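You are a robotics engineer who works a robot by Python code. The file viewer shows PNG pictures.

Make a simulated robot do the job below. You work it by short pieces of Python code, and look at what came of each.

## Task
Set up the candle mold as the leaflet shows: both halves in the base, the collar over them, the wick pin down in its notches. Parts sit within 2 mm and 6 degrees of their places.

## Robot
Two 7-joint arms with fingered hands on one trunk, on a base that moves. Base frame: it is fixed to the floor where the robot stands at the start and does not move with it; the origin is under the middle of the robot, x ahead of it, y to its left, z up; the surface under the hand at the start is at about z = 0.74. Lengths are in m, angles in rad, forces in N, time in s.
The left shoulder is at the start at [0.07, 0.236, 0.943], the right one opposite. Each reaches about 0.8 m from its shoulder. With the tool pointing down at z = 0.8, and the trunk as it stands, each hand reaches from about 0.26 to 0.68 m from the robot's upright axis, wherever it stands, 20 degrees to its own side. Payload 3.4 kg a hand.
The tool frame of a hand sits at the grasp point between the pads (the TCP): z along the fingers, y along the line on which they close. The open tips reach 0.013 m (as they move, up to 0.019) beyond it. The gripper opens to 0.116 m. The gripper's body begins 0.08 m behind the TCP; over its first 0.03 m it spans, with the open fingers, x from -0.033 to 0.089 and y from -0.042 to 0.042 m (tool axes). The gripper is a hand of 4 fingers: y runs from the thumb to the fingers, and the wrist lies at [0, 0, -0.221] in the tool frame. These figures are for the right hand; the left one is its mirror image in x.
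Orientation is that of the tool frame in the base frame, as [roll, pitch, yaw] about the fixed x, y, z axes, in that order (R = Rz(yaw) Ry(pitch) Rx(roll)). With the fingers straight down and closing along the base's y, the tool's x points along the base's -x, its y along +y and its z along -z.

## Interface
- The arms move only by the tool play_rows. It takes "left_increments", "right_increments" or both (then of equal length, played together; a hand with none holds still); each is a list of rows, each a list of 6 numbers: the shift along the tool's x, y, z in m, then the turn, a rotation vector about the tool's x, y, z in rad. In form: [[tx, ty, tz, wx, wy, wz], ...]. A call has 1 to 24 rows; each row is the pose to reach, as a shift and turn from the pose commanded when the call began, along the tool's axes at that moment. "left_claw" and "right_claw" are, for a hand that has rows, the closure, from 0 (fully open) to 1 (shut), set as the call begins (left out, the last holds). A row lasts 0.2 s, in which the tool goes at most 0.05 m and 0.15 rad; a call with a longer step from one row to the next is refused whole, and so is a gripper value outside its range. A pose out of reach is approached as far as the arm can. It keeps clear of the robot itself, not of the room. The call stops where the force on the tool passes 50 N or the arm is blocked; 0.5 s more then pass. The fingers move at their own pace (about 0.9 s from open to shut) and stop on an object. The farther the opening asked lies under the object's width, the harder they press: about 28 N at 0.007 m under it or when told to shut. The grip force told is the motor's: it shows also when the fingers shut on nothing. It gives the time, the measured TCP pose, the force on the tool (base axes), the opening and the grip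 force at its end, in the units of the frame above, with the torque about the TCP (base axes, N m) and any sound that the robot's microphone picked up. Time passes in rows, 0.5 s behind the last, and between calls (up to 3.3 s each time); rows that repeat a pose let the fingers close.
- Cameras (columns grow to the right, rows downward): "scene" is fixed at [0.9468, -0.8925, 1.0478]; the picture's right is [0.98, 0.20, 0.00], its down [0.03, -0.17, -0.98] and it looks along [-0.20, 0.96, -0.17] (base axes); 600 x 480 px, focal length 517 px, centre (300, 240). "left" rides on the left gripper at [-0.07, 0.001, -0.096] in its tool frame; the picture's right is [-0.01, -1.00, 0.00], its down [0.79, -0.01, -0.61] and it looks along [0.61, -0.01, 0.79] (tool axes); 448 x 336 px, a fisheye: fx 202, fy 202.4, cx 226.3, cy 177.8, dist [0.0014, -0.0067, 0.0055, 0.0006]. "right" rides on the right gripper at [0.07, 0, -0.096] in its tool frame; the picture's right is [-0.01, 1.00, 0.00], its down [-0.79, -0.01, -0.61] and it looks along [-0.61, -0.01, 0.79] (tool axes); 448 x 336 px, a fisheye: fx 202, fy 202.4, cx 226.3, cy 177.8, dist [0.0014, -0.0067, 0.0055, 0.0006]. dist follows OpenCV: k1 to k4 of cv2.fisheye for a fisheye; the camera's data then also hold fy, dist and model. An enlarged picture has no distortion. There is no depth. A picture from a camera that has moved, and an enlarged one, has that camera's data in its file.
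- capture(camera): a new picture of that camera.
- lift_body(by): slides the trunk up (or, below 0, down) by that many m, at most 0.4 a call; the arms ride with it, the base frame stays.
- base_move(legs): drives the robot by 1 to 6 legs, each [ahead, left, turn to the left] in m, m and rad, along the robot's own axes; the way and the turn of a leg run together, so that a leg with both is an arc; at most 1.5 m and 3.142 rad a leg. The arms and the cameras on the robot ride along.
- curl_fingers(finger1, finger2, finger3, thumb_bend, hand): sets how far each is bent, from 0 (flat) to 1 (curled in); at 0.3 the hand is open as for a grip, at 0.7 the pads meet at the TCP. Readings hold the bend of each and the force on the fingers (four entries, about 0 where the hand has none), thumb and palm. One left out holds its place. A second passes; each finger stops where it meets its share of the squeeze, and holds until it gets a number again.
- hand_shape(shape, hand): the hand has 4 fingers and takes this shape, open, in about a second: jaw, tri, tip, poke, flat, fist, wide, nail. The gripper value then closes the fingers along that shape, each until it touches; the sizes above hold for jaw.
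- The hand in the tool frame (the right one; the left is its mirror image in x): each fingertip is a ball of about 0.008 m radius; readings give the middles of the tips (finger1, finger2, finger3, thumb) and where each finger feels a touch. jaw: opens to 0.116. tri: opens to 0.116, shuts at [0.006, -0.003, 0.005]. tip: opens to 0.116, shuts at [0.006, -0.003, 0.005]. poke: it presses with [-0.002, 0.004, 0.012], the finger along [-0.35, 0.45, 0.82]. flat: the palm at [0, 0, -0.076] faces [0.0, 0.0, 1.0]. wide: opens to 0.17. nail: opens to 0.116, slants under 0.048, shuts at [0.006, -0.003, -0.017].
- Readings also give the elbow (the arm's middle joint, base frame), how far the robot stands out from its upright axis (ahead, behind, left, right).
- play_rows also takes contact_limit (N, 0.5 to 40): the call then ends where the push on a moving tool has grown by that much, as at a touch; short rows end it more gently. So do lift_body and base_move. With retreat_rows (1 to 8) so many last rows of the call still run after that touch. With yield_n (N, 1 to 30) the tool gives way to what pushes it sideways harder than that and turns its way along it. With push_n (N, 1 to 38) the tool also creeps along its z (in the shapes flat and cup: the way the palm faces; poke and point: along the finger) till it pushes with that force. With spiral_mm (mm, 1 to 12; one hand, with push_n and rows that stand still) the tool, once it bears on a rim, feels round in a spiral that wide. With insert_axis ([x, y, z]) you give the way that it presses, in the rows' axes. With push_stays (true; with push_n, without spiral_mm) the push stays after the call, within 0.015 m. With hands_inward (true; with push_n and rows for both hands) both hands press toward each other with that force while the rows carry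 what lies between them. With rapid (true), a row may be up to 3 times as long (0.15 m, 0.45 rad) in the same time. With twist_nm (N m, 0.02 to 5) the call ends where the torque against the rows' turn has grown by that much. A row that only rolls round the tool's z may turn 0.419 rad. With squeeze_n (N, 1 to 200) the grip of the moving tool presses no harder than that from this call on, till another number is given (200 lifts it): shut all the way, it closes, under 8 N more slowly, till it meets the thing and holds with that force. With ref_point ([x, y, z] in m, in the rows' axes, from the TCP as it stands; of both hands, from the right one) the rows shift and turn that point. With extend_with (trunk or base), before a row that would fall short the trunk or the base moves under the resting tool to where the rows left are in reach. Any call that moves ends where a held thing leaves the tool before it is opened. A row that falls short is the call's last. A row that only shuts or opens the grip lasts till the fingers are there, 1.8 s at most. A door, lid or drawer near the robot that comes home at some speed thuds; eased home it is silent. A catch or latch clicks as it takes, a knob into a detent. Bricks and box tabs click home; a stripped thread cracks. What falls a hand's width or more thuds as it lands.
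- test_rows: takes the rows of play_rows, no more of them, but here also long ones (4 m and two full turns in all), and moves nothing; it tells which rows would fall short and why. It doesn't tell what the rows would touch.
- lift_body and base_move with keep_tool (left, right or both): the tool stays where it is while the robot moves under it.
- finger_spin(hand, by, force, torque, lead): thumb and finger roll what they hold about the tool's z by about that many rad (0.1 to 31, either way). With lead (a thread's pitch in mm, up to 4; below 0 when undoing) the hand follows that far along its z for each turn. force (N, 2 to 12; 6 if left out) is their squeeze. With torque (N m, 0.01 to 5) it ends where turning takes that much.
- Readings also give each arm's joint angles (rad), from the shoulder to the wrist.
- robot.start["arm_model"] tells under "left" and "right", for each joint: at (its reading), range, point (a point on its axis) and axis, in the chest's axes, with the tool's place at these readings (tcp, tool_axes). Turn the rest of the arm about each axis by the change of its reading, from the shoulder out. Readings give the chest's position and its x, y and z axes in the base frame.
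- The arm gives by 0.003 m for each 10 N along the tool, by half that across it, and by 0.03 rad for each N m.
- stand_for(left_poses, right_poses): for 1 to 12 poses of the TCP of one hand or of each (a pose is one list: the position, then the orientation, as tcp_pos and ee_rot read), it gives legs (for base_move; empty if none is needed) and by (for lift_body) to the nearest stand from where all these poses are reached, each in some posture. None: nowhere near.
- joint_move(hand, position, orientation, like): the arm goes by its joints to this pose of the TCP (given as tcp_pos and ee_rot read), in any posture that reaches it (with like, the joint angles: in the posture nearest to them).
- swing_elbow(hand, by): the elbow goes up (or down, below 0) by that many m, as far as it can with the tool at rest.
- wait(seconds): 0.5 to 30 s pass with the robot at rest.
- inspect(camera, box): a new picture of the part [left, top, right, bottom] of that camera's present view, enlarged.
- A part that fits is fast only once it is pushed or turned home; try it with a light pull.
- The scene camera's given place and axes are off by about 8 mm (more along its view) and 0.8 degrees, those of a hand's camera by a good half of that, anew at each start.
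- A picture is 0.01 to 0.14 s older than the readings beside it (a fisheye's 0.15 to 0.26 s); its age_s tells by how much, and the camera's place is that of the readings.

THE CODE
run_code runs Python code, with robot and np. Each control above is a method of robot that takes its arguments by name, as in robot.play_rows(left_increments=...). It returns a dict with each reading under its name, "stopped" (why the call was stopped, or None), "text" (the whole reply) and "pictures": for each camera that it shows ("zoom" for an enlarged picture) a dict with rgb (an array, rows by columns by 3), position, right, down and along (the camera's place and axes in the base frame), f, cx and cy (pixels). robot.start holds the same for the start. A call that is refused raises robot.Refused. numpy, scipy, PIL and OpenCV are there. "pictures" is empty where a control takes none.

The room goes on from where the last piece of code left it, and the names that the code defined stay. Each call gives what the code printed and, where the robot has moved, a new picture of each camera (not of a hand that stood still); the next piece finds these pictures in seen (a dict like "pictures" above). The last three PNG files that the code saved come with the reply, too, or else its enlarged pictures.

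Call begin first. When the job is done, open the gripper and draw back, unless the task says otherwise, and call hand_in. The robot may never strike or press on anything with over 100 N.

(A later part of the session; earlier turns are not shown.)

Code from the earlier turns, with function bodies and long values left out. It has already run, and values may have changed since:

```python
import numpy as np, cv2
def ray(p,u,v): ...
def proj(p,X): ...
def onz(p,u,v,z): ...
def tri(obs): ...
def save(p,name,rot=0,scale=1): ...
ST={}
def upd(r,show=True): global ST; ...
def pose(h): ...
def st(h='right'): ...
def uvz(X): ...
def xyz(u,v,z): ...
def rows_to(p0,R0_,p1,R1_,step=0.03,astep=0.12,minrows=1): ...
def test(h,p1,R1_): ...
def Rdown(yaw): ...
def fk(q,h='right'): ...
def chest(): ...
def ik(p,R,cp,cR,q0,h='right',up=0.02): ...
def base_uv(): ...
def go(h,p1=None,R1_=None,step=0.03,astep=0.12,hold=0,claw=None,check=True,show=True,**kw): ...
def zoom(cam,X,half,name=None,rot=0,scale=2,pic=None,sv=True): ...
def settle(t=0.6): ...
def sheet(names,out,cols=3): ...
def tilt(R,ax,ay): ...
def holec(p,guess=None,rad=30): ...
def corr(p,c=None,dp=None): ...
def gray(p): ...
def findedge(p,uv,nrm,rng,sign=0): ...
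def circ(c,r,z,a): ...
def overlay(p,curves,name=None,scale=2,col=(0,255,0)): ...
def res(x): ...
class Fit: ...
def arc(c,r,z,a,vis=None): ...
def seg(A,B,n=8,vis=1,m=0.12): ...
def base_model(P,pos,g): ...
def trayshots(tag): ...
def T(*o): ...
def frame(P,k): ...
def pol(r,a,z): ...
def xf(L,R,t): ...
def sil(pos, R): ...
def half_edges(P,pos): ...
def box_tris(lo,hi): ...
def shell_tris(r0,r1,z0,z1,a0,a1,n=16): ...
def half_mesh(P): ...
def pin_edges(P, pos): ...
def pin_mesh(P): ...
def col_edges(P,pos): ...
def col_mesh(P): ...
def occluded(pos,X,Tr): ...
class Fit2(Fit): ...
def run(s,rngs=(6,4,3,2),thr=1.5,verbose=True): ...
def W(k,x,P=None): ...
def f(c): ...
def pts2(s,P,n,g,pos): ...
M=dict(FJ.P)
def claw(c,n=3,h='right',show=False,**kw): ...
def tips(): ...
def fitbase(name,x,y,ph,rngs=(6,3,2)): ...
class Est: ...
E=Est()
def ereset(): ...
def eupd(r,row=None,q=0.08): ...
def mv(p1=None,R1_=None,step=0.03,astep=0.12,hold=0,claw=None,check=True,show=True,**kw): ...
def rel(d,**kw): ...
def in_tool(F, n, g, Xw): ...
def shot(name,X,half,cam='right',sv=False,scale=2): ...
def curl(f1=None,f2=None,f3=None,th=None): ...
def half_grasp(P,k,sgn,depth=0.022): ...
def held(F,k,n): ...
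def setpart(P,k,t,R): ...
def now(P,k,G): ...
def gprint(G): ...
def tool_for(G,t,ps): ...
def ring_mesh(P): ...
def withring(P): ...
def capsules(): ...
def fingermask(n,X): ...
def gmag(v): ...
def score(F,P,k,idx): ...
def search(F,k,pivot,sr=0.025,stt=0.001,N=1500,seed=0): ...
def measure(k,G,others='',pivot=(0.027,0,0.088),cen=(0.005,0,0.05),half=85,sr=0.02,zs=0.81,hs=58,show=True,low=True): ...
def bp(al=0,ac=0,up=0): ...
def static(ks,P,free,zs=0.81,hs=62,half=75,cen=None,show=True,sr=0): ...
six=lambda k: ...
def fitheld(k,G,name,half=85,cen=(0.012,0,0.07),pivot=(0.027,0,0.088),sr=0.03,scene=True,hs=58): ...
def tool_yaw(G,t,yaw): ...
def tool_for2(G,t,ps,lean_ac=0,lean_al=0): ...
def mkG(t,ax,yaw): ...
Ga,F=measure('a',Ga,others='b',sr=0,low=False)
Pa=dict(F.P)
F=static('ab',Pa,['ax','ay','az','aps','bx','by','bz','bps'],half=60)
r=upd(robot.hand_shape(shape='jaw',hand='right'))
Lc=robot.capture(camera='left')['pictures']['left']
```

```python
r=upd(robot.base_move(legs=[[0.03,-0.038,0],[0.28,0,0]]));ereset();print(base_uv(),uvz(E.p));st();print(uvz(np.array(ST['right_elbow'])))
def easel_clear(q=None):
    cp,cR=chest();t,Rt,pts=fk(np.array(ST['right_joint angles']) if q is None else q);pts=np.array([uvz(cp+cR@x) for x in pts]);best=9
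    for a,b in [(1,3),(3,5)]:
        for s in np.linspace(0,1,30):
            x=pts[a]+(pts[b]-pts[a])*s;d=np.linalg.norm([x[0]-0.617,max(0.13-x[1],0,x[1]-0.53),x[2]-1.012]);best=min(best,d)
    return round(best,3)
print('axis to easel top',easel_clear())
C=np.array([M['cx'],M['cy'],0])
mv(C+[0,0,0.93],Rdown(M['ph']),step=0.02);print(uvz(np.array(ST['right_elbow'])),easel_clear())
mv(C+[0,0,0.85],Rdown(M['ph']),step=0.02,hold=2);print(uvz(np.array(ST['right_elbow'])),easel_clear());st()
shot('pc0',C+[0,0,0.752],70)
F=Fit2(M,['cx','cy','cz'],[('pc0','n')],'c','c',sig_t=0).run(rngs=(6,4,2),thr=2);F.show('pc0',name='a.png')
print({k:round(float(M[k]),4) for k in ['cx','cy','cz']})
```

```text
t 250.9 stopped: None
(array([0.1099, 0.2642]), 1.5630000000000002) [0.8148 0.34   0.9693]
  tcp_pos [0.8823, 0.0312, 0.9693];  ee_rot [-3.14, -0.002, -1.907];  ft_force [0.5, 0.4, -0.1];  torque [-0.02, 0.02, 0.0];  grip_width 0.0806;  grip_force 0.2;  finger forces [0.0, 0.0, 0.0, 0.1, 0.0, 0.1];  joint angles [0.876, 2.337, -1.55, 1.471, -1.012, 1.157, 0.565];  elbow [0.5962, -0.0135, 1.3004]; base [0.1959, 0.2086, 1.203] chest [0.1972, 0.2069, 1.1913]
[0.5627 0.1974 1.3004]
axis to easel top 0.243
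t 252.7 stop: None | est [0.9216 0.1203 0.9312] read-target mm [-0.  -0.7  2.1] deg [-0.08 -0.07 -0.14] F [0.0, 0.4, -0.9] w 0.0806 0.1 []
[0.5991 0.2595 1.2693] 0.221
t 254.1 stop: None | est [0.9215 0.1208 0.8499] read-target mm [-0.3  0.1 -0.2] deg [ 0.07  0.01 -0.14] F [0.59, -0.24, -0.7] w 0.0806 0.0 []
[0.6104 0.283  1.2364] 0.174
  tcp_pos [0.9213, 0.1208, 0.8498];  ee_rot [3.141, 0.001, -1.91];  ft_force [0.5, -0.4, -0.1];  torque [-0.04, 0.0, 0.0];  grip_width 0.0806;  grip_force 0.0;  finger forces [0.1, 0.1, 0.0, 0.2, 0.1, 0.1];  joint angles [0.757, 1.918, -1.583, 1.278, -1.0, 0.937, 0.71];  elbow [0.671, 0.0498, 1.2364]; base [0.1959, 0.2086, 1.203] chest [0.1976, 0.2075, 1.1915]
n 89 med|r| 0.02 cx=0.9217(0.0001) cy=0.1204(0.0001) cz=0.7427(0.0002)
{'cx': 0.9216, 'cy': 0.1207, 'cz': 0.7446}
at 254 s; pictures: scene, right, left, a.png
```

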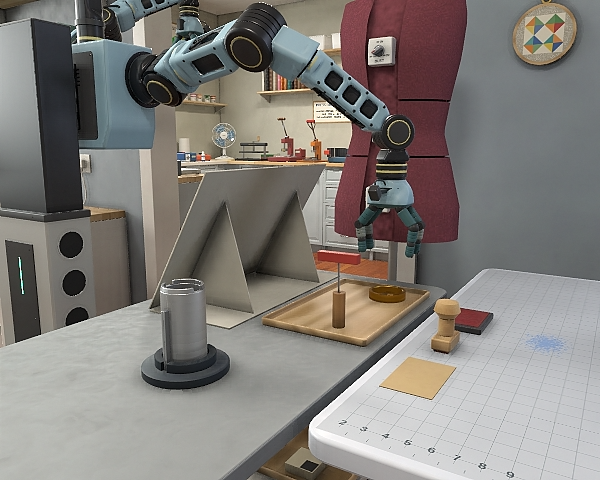

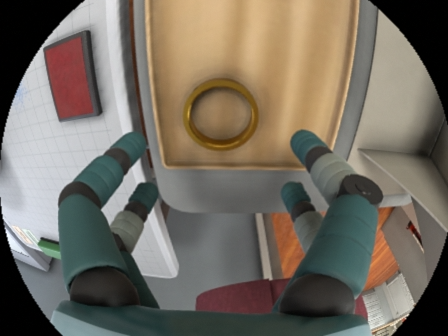

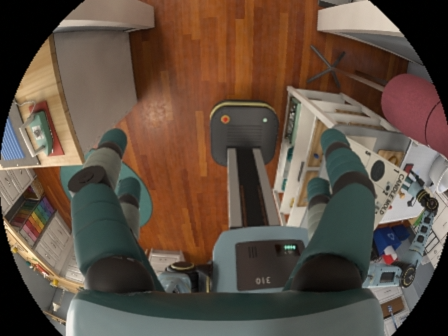

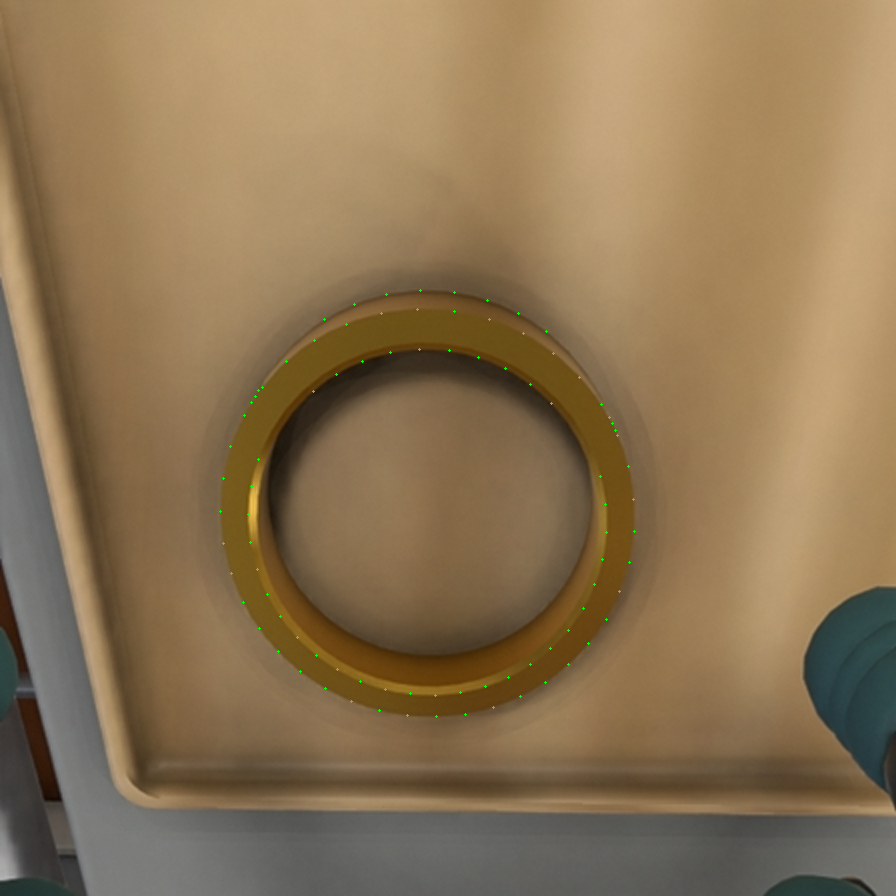

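```python
claw(0.36);tips()
mv(C+[0,0,0.79],Rdown(M['ph']),step=0.015,hold=2);print(uvz(np.array(ST['right_elbow'])),easel_clear())
shot('pc1',C+[0,0,0.752],85)
F=Fit2(M,['cx','cy','cz'],[('pc1','n')],'c','c',sig_t=0).run(rngs=(7,4,2),thr=2)
C=np.array([F.P['cx'],F.P['cy'],0])
mv(C+[0,0,0.7605],Rdown(M['ph']),step=0.003,hold=2,contact_limit=2.5);print(easel_clear());tips()
shot('pc2',C+[0,0,0.752],100)
F=Fit2(F.P,['cx','cy','cz'],[('pc2','n')],'c','c',sig_t=0).run(rngs=(7,4,2),thr=2);F.show('pc2',name='a.png');gprint(held(F,'c','pc2'))
shot('s1',C+[0,0,0.77],40,'scene',sv=True,scale=1.5);
```

```text
w 0.0738 F 0.2 bend [0.45, 0.45, 0.45, 0.45] tips [[0.0191, 0.0454, 0.0047], [-0.0186, 0.0447, 0.0039], [-0.0186, -0.0458, 0.0053], [0.018, -0.0451, 0.0046]] ff [0.0, 0.0, 0.0, 0.0, 0.2, 0.1]
t 256.4 stop: None | est [0.9224 0.1204 0.7895] read-target mm [ 2.1 -0.8 -1.2] deg [-0.04  0.05 -0.14] F [0.49, -0.04, -0.94] w 0.0742 0.0 []
[0.6158 0.3095 1.2043] 0.142
n 32 med|r| 0.32 cx=0.9216(0.0001) cy=0.1197(0.0001) cz=0.7472(0.0003)
t 259.0 stop: None | est [0.9211 0.1198 0.7601] read-target mm [-1.5  0.2 -1.1] deg [-0.12 -0.18  0.09] F [0.17, -0.31, 0.01] w 0.0742 0.0 []
0.126
   w 0.0742 F 0.0 bend [0.45, 0.44, 0.45, 0.45] tips [[0.0191, 0.0454, 0.0047], [-0.0179, 0.0445, 0.0048], [-0.0186, -0.0458, 0.0053], [0.018, -0.0451, 0.0046]] ff [0.0, 0.0, 0.1, 0.1, 0.0, 0.0]
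n 86 med|r| 0.21 cx=0.9217(0.0001) cy=0.1205(0.0001) cz=0.7436(0.0001)
in tool mm [-0.8 -0.3 16.5] axis deg [ 0.02 -0.07] yaw -109.26
at 259 s; pictures: scene, right, a.png, s1.png
```

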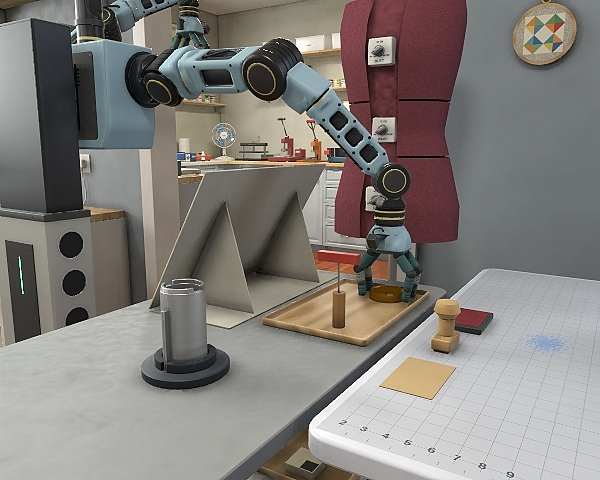

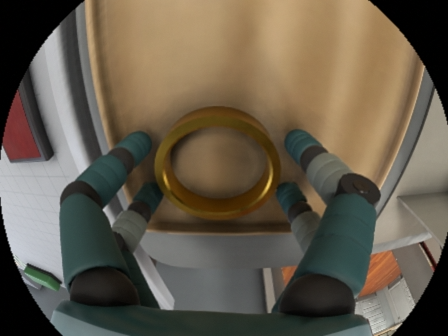

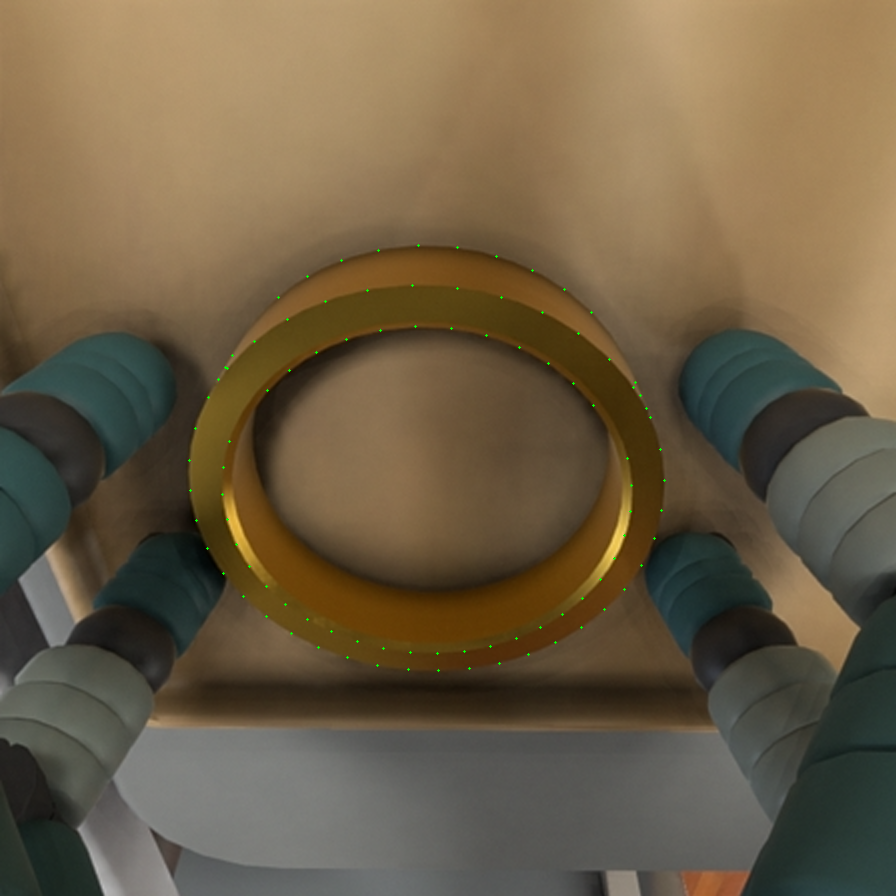

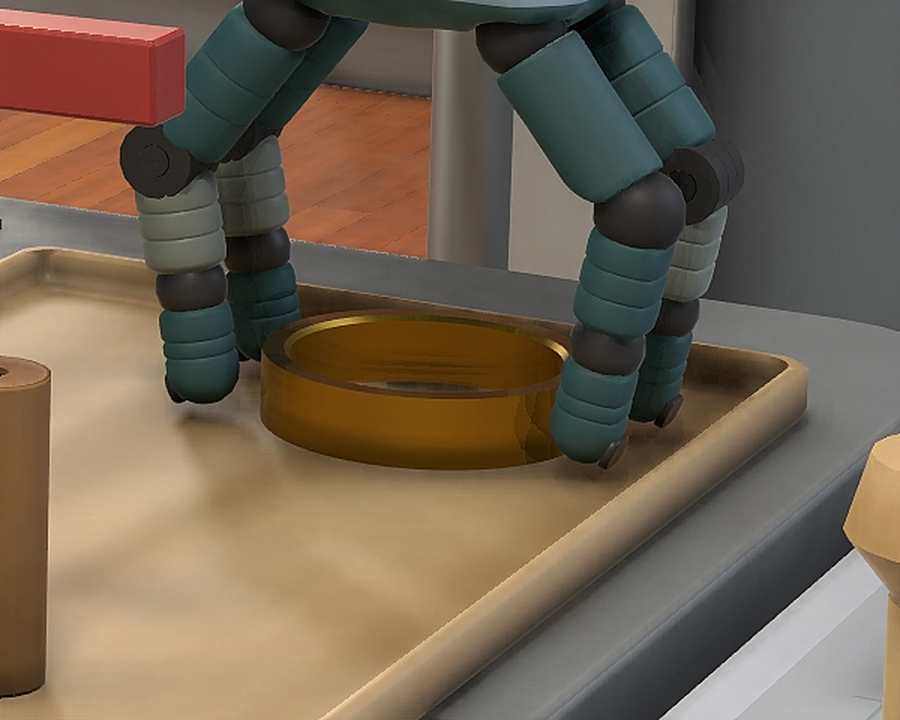

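```python
rel([0.0004,0.0005,-0.0013],step=0.0007,hold=2,check=False,contact_limit=2.5)
r=claw(1.0,n=5,squeeze_n=12);tips();print(r['right_mean force'])
rel([0,0,0.015],step=0.003,hold=3,check=False);tips()
Gc=held(F,'c','pc2');Gc=(np.array([0,0,0.015]),Gc[1])
Gc,F=fitheld('c',Gc,'pc3',half=100,cen=(0,0,0.008),pivot=(0,0,0.01),sr=0.015,hs=40)
```

```text
t 260.2 stop: None | est [0.9216 0.1201 0.7591] read-target mm [ 0.3 -0.6  1. ] deg [-0.06 -0.06 -0.06] F [0.11, 0.23, -0.15] w 0.0742 0.1 []
   w 0.0572 F 11.5 bend [0.5, 0.5, 0.5, 0.51] tips [[0.0191, 0.0373, 0.0053], [-0.0192, 0.0372, 0.0055], [-0.0193, -0.037, 0.0054], [0.0192, -0.0365, 0.0039]] ff [9.7, 11.2, 10.0, 0.0, 10.6, 0.0]
[0.3, 0.01, -0.08]
t 264.3 stop: None | est [0.9213 0.1197 0.7737] read-target mm [-1.1 -1.5 -1.5] deg [-0.06  0.08 -0.04] F [-0.19, -0.09, -1.72] w 0.057 12.2 []
   w 0.057 F 12.2 bend [0.5, 0.5, 0.5, 0.51] tips [[0.0191, 0.0373, 0.0053], [-0.0192, 0.0372, 0.0055], [-0.0193, -0.037, 0.0054], [0.0192, -0.0365, 0.0039]] ff [10.0, 11.1, 10.1, 0.0, 10.5, 0.0]
search 619 -> 716
n 130 med|r| 0.04 cx=0.9209(0.0002) cy=0.1203(0.0009) cz=0.7591(0.0003) crx=-0.0070(0.0019) cry=-0.0001(0.0028)
in tool mm [-0.4  0.4 14.6] axis deg [-0.33  0.06] yaw -110.34
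at 264 s; pictures: scene, right, a.png, b.png
```

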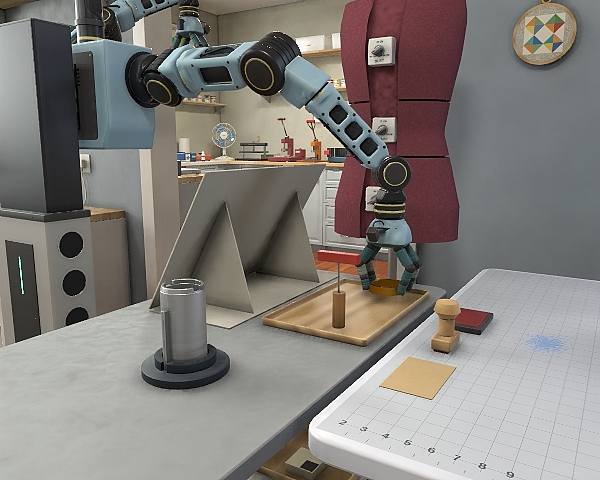

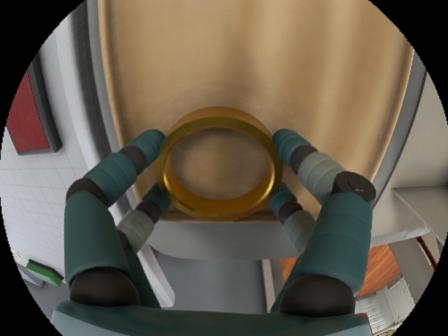

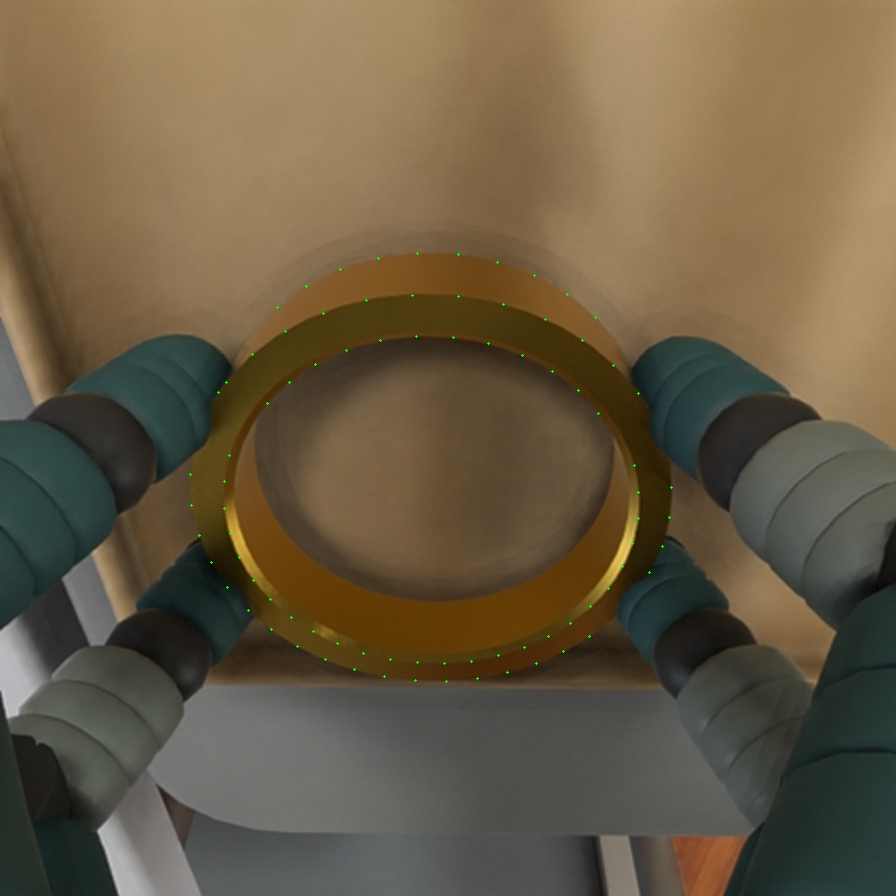

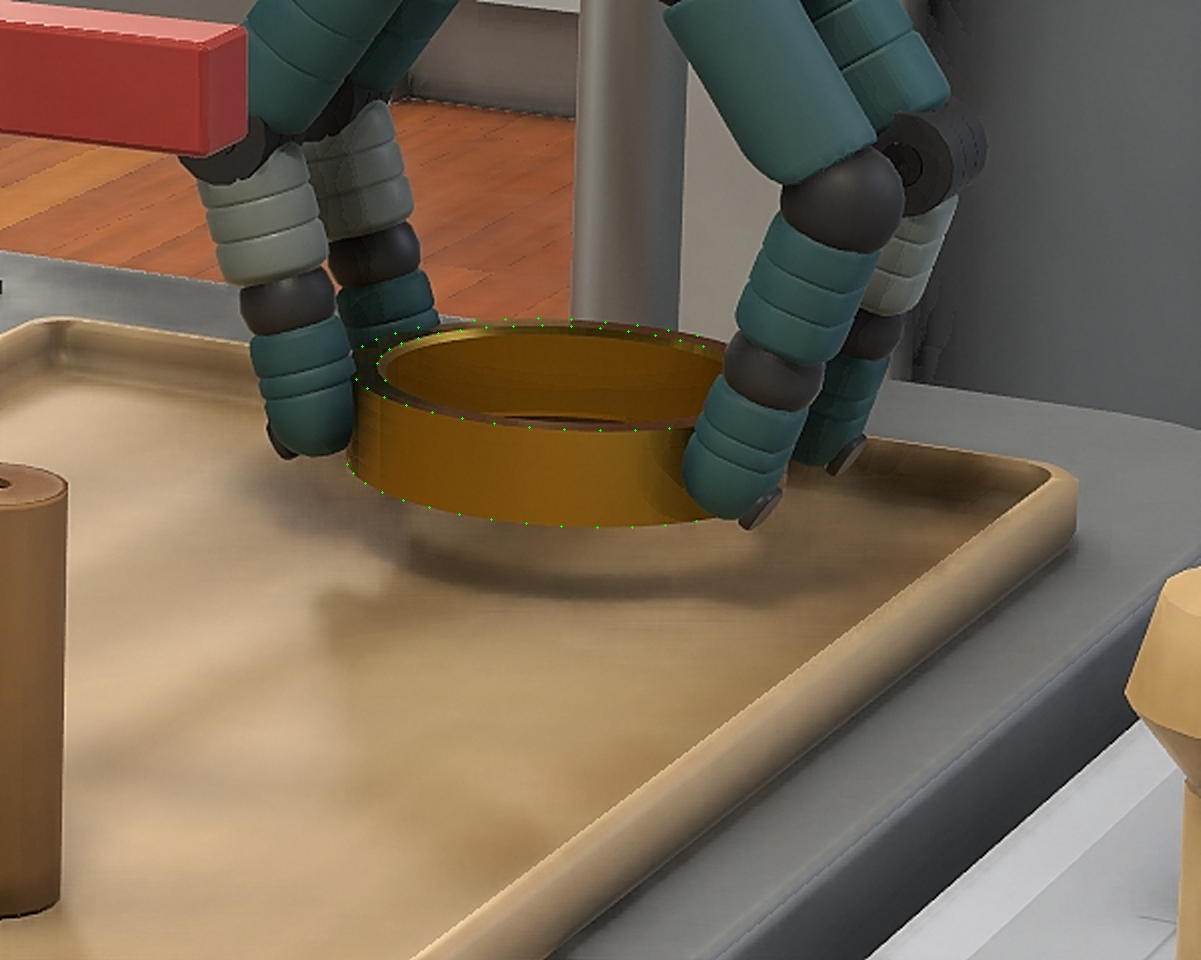

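```python
rel([0,0,0.18],step=0.02);print(easel_clear())
r=upd(robot.base_move(legs=[[-0.33,0,0],[0,0.06,0]]));ereset();print(base_uv(),uvz(E.p));st();tips()
def tool_c(G,t,lean_ac=0,lean_al=0):
    ps=setpart({},'c',np.zeros(3),Rdown(M['ph'])*G[1])['cps'];return tool_for2(G,t,ps,lean_ac,lean_al)
p,R=tool_c(Gc,bp(-0.6,-0.15,160));mv(p,R,step=0.02)
p,R=tool_c(Gc,bp(-0.6,-0.15,120));mv(p,R,step=0.008,hold=3);st()
Gc,F=measure('c',Gc,others='ab',cen=(0,0,-0.02),half=100,sr=0,zs=0.82,hs=62,low=False)
```

```text
t 266.8 stop: None | est [0.9208 0.1194 0.9537] read-target mm [-1.1 -0.6  0.1] deg [ 0.07  0.02 -0.03] F [0.0, 0.5, -1.8] w 0.057 12.0 []
0.231
t 270.4 stopped: None
(array([ 0.0448, -0.0664]), 1.564) [0.7584 0.1071 0.9529]
  tcp_pos [0.7475, -0.1669, 0.9529];  ee_rot [-3.14, 0.0, -1.911];  ft_force [0.4, 0.0, -1.9];  torque [0.01, -0.02, 0.02];  grip_width 0.057;  grip_force 12.1;  finger forces [10.5, 11.6, 10.6, 0.1, 11.8, 0.0];  joint angles [0.784, 2.114, -1.361, 1.379, -1.073, 1.19, 0.757];  elbow [0.4688, -0.2604, 1.2762]; base [0.0185, -0.0779, 1.204] chest [0.0249, -0.078, 1.1893]
   w 0.057 F 12.1 bend [0.5, 0.5, 0.5, 0.51] tips [[0.0191, 0.0373, 0.0053], [-0.0192, 0.0372, 0.0055], [-0.0193, -0.037, 0.0054], [0.0192, -0.0365, 0.0039]] ff [10.5, 11.6, 10.6, 0.1, 11.8, 0.0]
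t 272.6 stop: None | est [ 0.6601 -0.2689  0.9279] read-target mm [0.7 1.7 0.4] deg [ 0.09 -0.13 -0.14] F [-0.1, 0.7, -2.0] w 0.057 11.7 []
t 275.1 stop: None | est [ 0.6595 -0.2703  0.8881] read-target mm [-0.4 -0.9  1. ] deg [ 0.13 -0.01 -0.14] F [0.05, -0.13, -1.97] w 0.057 11.9 []
  tcp_pos [0.6593, -0.2708, 0.8887];  ee_rot [3.14, 0.008, -1.91];  ft_force [0.5, 0.8, -0.8];  torque [-0.03, 0.03, 0.01];  grip_width 0.057;  grip_force 11.9;  finger forces [10.6, 11.5, 10.8, 0.1, 11.7, 0.0];  joint angles [0.925, 2.372, -1.799, 1.651, -1.052, 0.895, 0.581];  elbow [0.4107, -0.3098, 1.289]; base [0.0185, -0.0779, 1.204] chest [0.0243, -0.0785, 1.1873]
n 442 med|r| 0.26 cx=0.6590(0.0001) cy=-0.2693(0.0001) cz=0.8734(0.0001) crx=0.0017(0.0024) cry=0.0004(0.0027)
tool est moved mm [-0.3  0.4 -0.1] deg [ 0.17 -0.    0.04] scene dp [ 0.   0.1  0.1 -0.3  0.1  0.7]
in tool mm [-0.4  0.4 14.7] axis deg [-0.46  0.07] yaw -110.29
vs base: along slot -0.64, across(+ to robot) 0.33, up 120.29 mm; lean along -0.08 across -0.06 deg; turn 20.28 deg
at 275 s; pictures: scene, right, left, a.png, b.png
```

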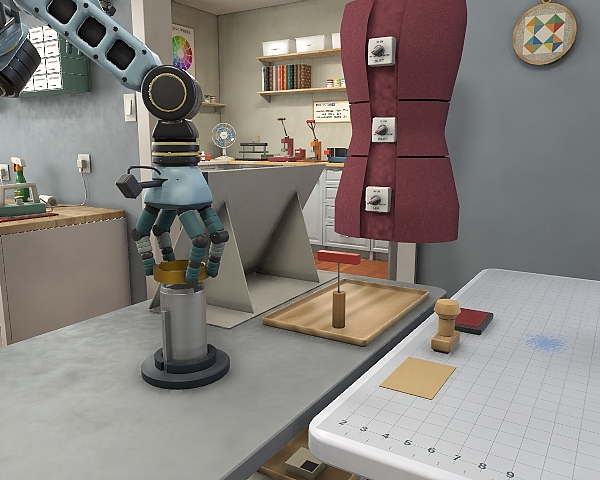

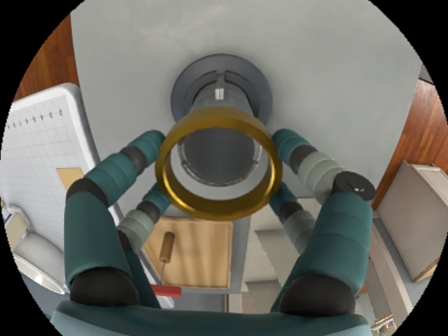

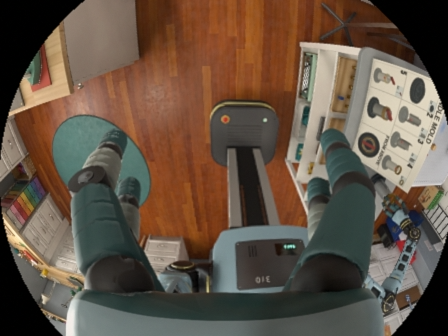

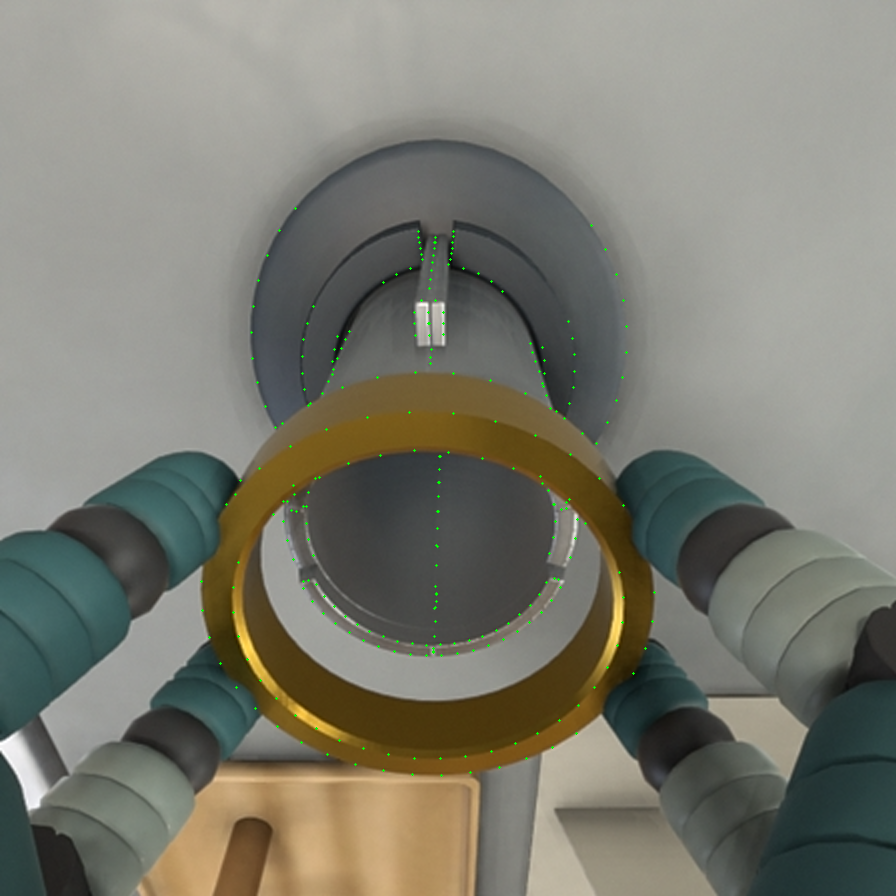

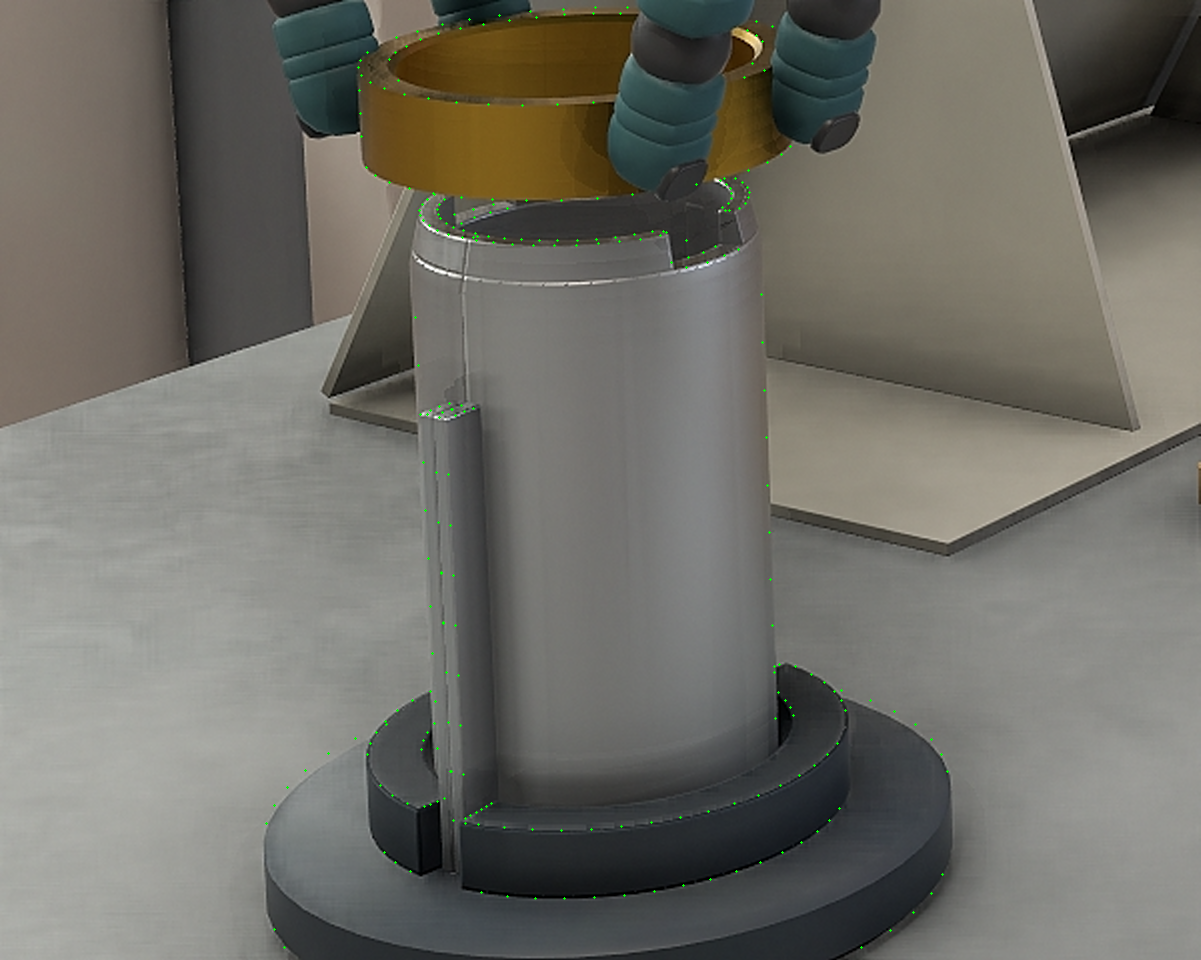

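```python
p,R=tool_c(Gc,bp(-0.6,-0.15,106));mv(p,R,step=0.001,hold=3,check=False,contact_limit=3)
Gc,F=measure('c',Gc,others='ab',cen=(0,0,-0.02),half=100,sr=0,zs=0.82,hs=62,low=False)
```

```text
t 279.4 stop: None | est [ 0.6597 -0.27    0.874 ] read-target mm [-0.2  0.2  1.3] deg [ 0.    0.02 -0.14] F [0.1, -0.05, -1.76] w 0.057 11.5 []
n 404 med|r| 0.26 cx=0.6595(0.0001) cy=-0.2689(0.0001) cz=0.8598(0.0001) crx=0.0011(0.0023) cry=0.0005(0.0027)
tool est moved mm [0.1 0.5 0.4] deg [0.17 0.02 0.05] scene dp [ 0.   0.   0.1 -0.1 -0.   0.1]
in tool mm [-0.3  0.4 14.6] axis deg [-0.57  0.1 ] yaw -110.25
vs base: along slot -0.19, across(+ to robot) -0.05, up 106.64 mm; lean along -0.05 across -0.05 deg; turn 20.28 deg
at 279 s; pictures: scene, right, a.png, b.png
```

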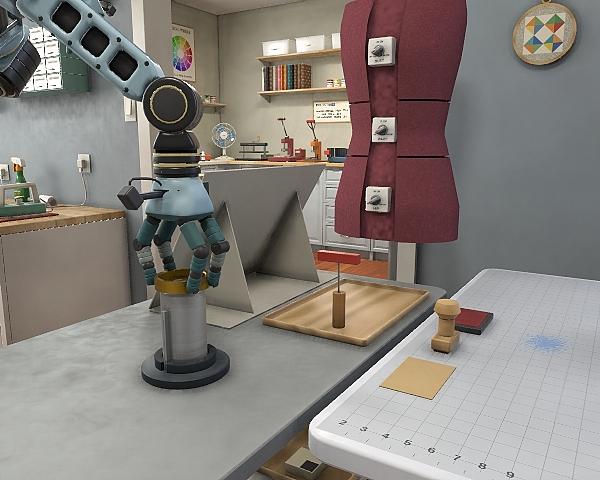

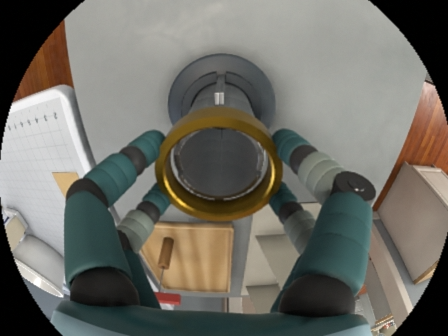

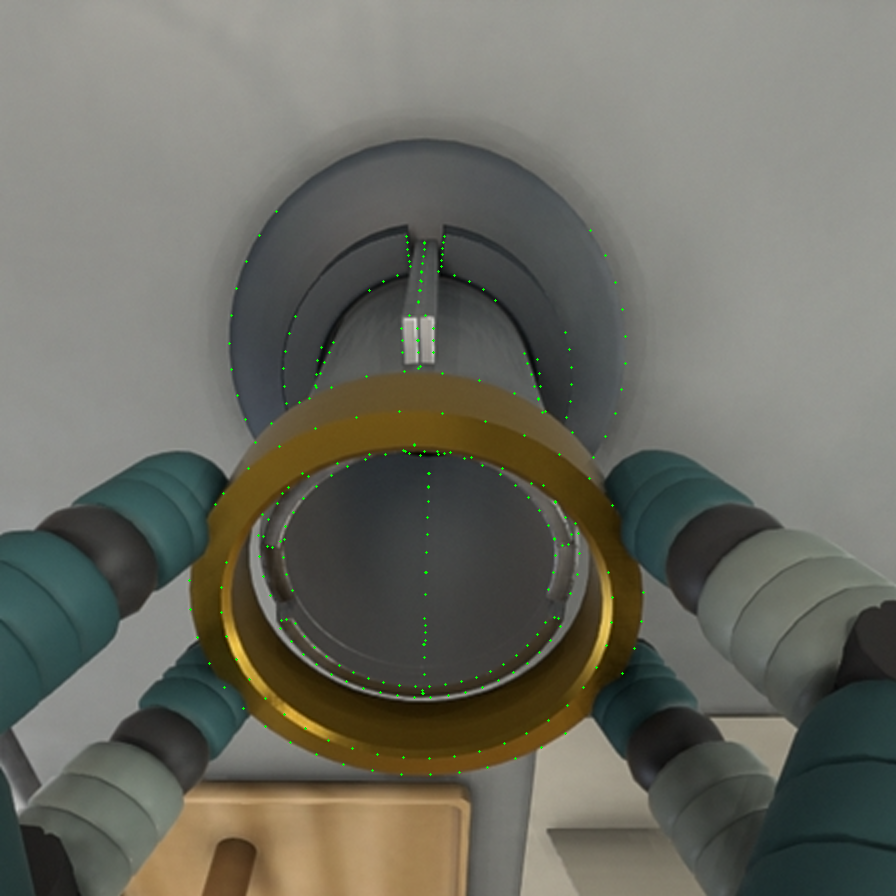

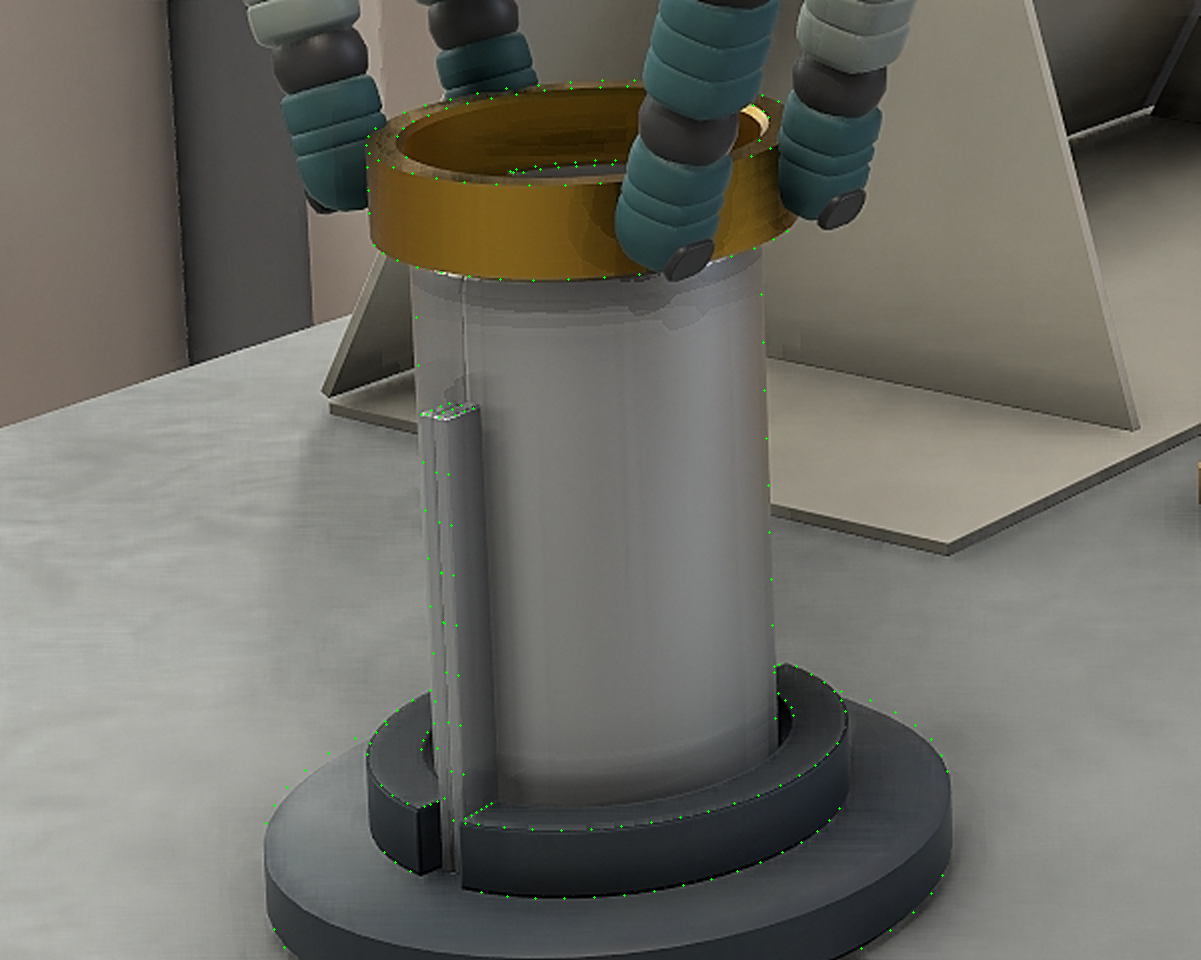

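```python
p,R=tool_c(Gc,bp(-0.5,-0.1,88));mv(p,R,step=0.0012,hold=2,check=False,contact_limit=3.5)
p,R=tool_c(Gc,bp(-0.5,-0.1,80));mv(p,R,step=0.0007,hold=3,check=False,contact_limit=3.5)
r=settle(1.0);print(r['right_mean force']);tips()
Gc,F=measure('c',Gc,others='ab',cen=(0,0,-0.01),half=100,sr=0,zs=0.82,hs=62,low=False)
```

```text
t 283.6 stop: None | est [ 0.6597 -0.2701  0.8558] read-target mm [ 0.2 -1.9  0.7] deg [-0.11  0.02 -0.14] F [0.98, 0.6, -1.5] w 0.057 12.2 []
t 286.9 stop: stopped in row 13 (right hand): the force on the tool changed by as much as was asked; the commanded pose now lies on the row's line, as far along as the tool got | est [ 0.6593 -0.2698  0.8493] read-target mm [-0.4  0.1  1.6] deg [-0.3   0.15 -0.2 ] F [-0.8, -0.7, 0.4] w 0.057 11.7 []
[-0.35, -0.13, -0.03]
   w 0.057 F 11.8 bend [0.5, 0.5, 0.5, 0.51] tips [[0.0191, 0.0373, 0.0053], [-0.0192, 0.0372, 0.0055], [-0.0193, -0.037, 0.0054], [0.0192, -0.0365, 0.0039]] ff [11.0, 12.1, 10.8, 0.0, 12.2, 0.0]
n 399 med|r| 0.28 cx=0.6590(0.0001) cy=-0.2692(0.0001) cz=0.8353(0.0001) crx=0.0015(0.0040) cry=0.0001(0.0036)
tool est moved mm [-0.1 -0.1  0.7] deg [ 0.18 -0.02  0.02] scene dp [ 0.   0.   0.1 -0.2  0.1  0.2]
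in tool mm [-0.5  0.4 14.7] axis deg [-0.32  0.16] yaw -110.23
vs base: along slot -0.57, across(+ to robot) 0.39, up 82.12 mm; lean along -0.08 across -0.03 deg; turn 20.05 deg
at 288 s; pictures: scene, right, a.png, b.png
```

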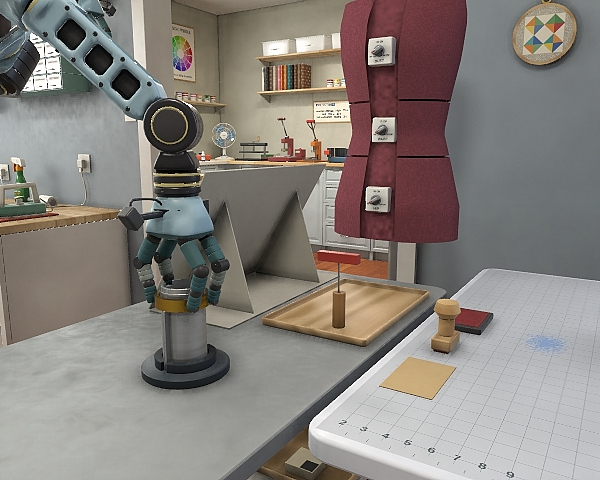

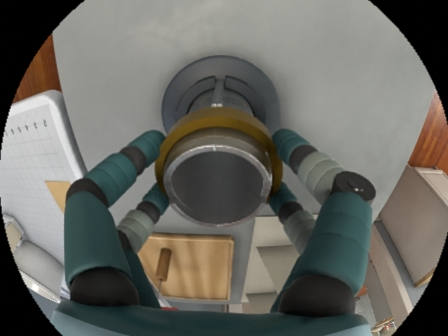

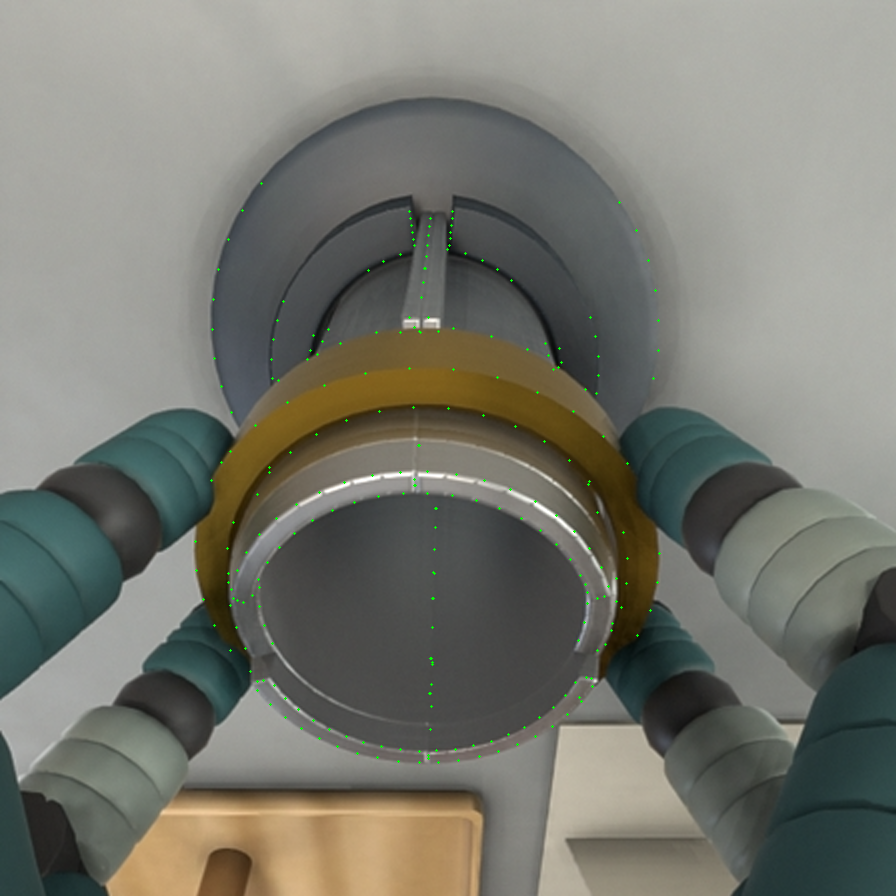

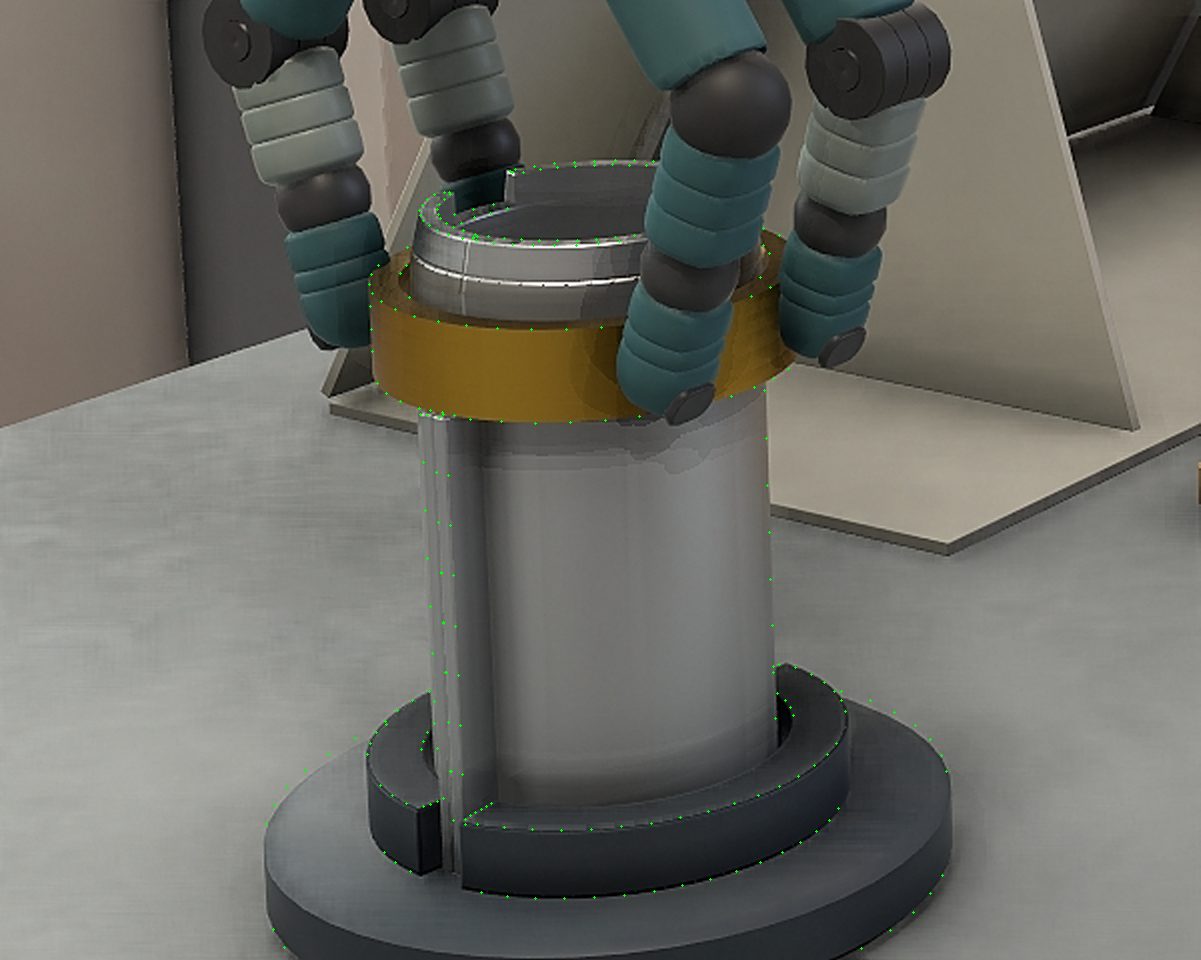

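```python
Pc=dict(F.P)
r=claw(0.3,n=4);tips();print(r['right_mean force'])
rel([0,0,0.045],step=0.006,contact_limit=3)
mv(bp(-10,0,180),Rdown(M['ph']),step=0.012,hold=2)
F=static('abc',Pc,['ax','ay','az','aps','bx','by','bz','bps','cx','cy','cz','crx','cry'],half=62)
```

```text
w 0.0824 F 0.0 bend [0.42, 0.42, 0.42, 0.42] tips [[0.0192, 0.0483, 0.005], [-0.019, 0.0488, 0.0057], [-0.0188, -0.05, 0.0053], [0.0184, -0.0493, 0.0052]] ff [0.1, 0.0, 0.1, 0.0, 0.0, 0.0]
[-0.05, 0.08, 0.2]
t 291.9 stop: None | est [ 0.6591 -0.2702  0.8947] read-target mm [-0.8 -1.6 -1.5] deg [ 0.02 -0.11  0.09] F [0.1, -0.5, 0.5] w 0.0824 0.1 []
t 293.2 stop: None | est [ 0.6559 -0.2788  0.9332] read-target mm [-1.3 -2.4  0.4] deg [-0.2  -0.21 -0.14] F [0.05, -0.23, 0.38] w 0.0824 0.0 []
n 474 med|r| 0.26 ax=0.6590(0.0001) ay=-0.2692(0.0002) az=0.7536(0.0001) aps=-0.3278(0.0039) bx=0.6593(0.0001) by=-0.2691(0.0002) bz=0.7535(0.0001) bps=2.8085(0.0041) cx=0.6587(0.0001) cy=-0.2692(0.0002) cz=0.8353(0.0001) crx=0.0005(0.0031) cry=-0.0004(0.0029)
a vs base: along -0.63, across 0.34, up 0.42 mm; lean along 0.00 across 0.00 deg; turn 0.51 deg
b vs base: along -0.44, across 0.12, up 0.36 mm; lean along 0.00 across 0.00 deg; turn 0.21 deg
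c vs base: along -0.67, across 0.68, up 82.13 mm; lean along -0.04 across 0.01 deg; turn 20.05 deg
at 293 s; pictures: scene, right, a.png, b.png
```

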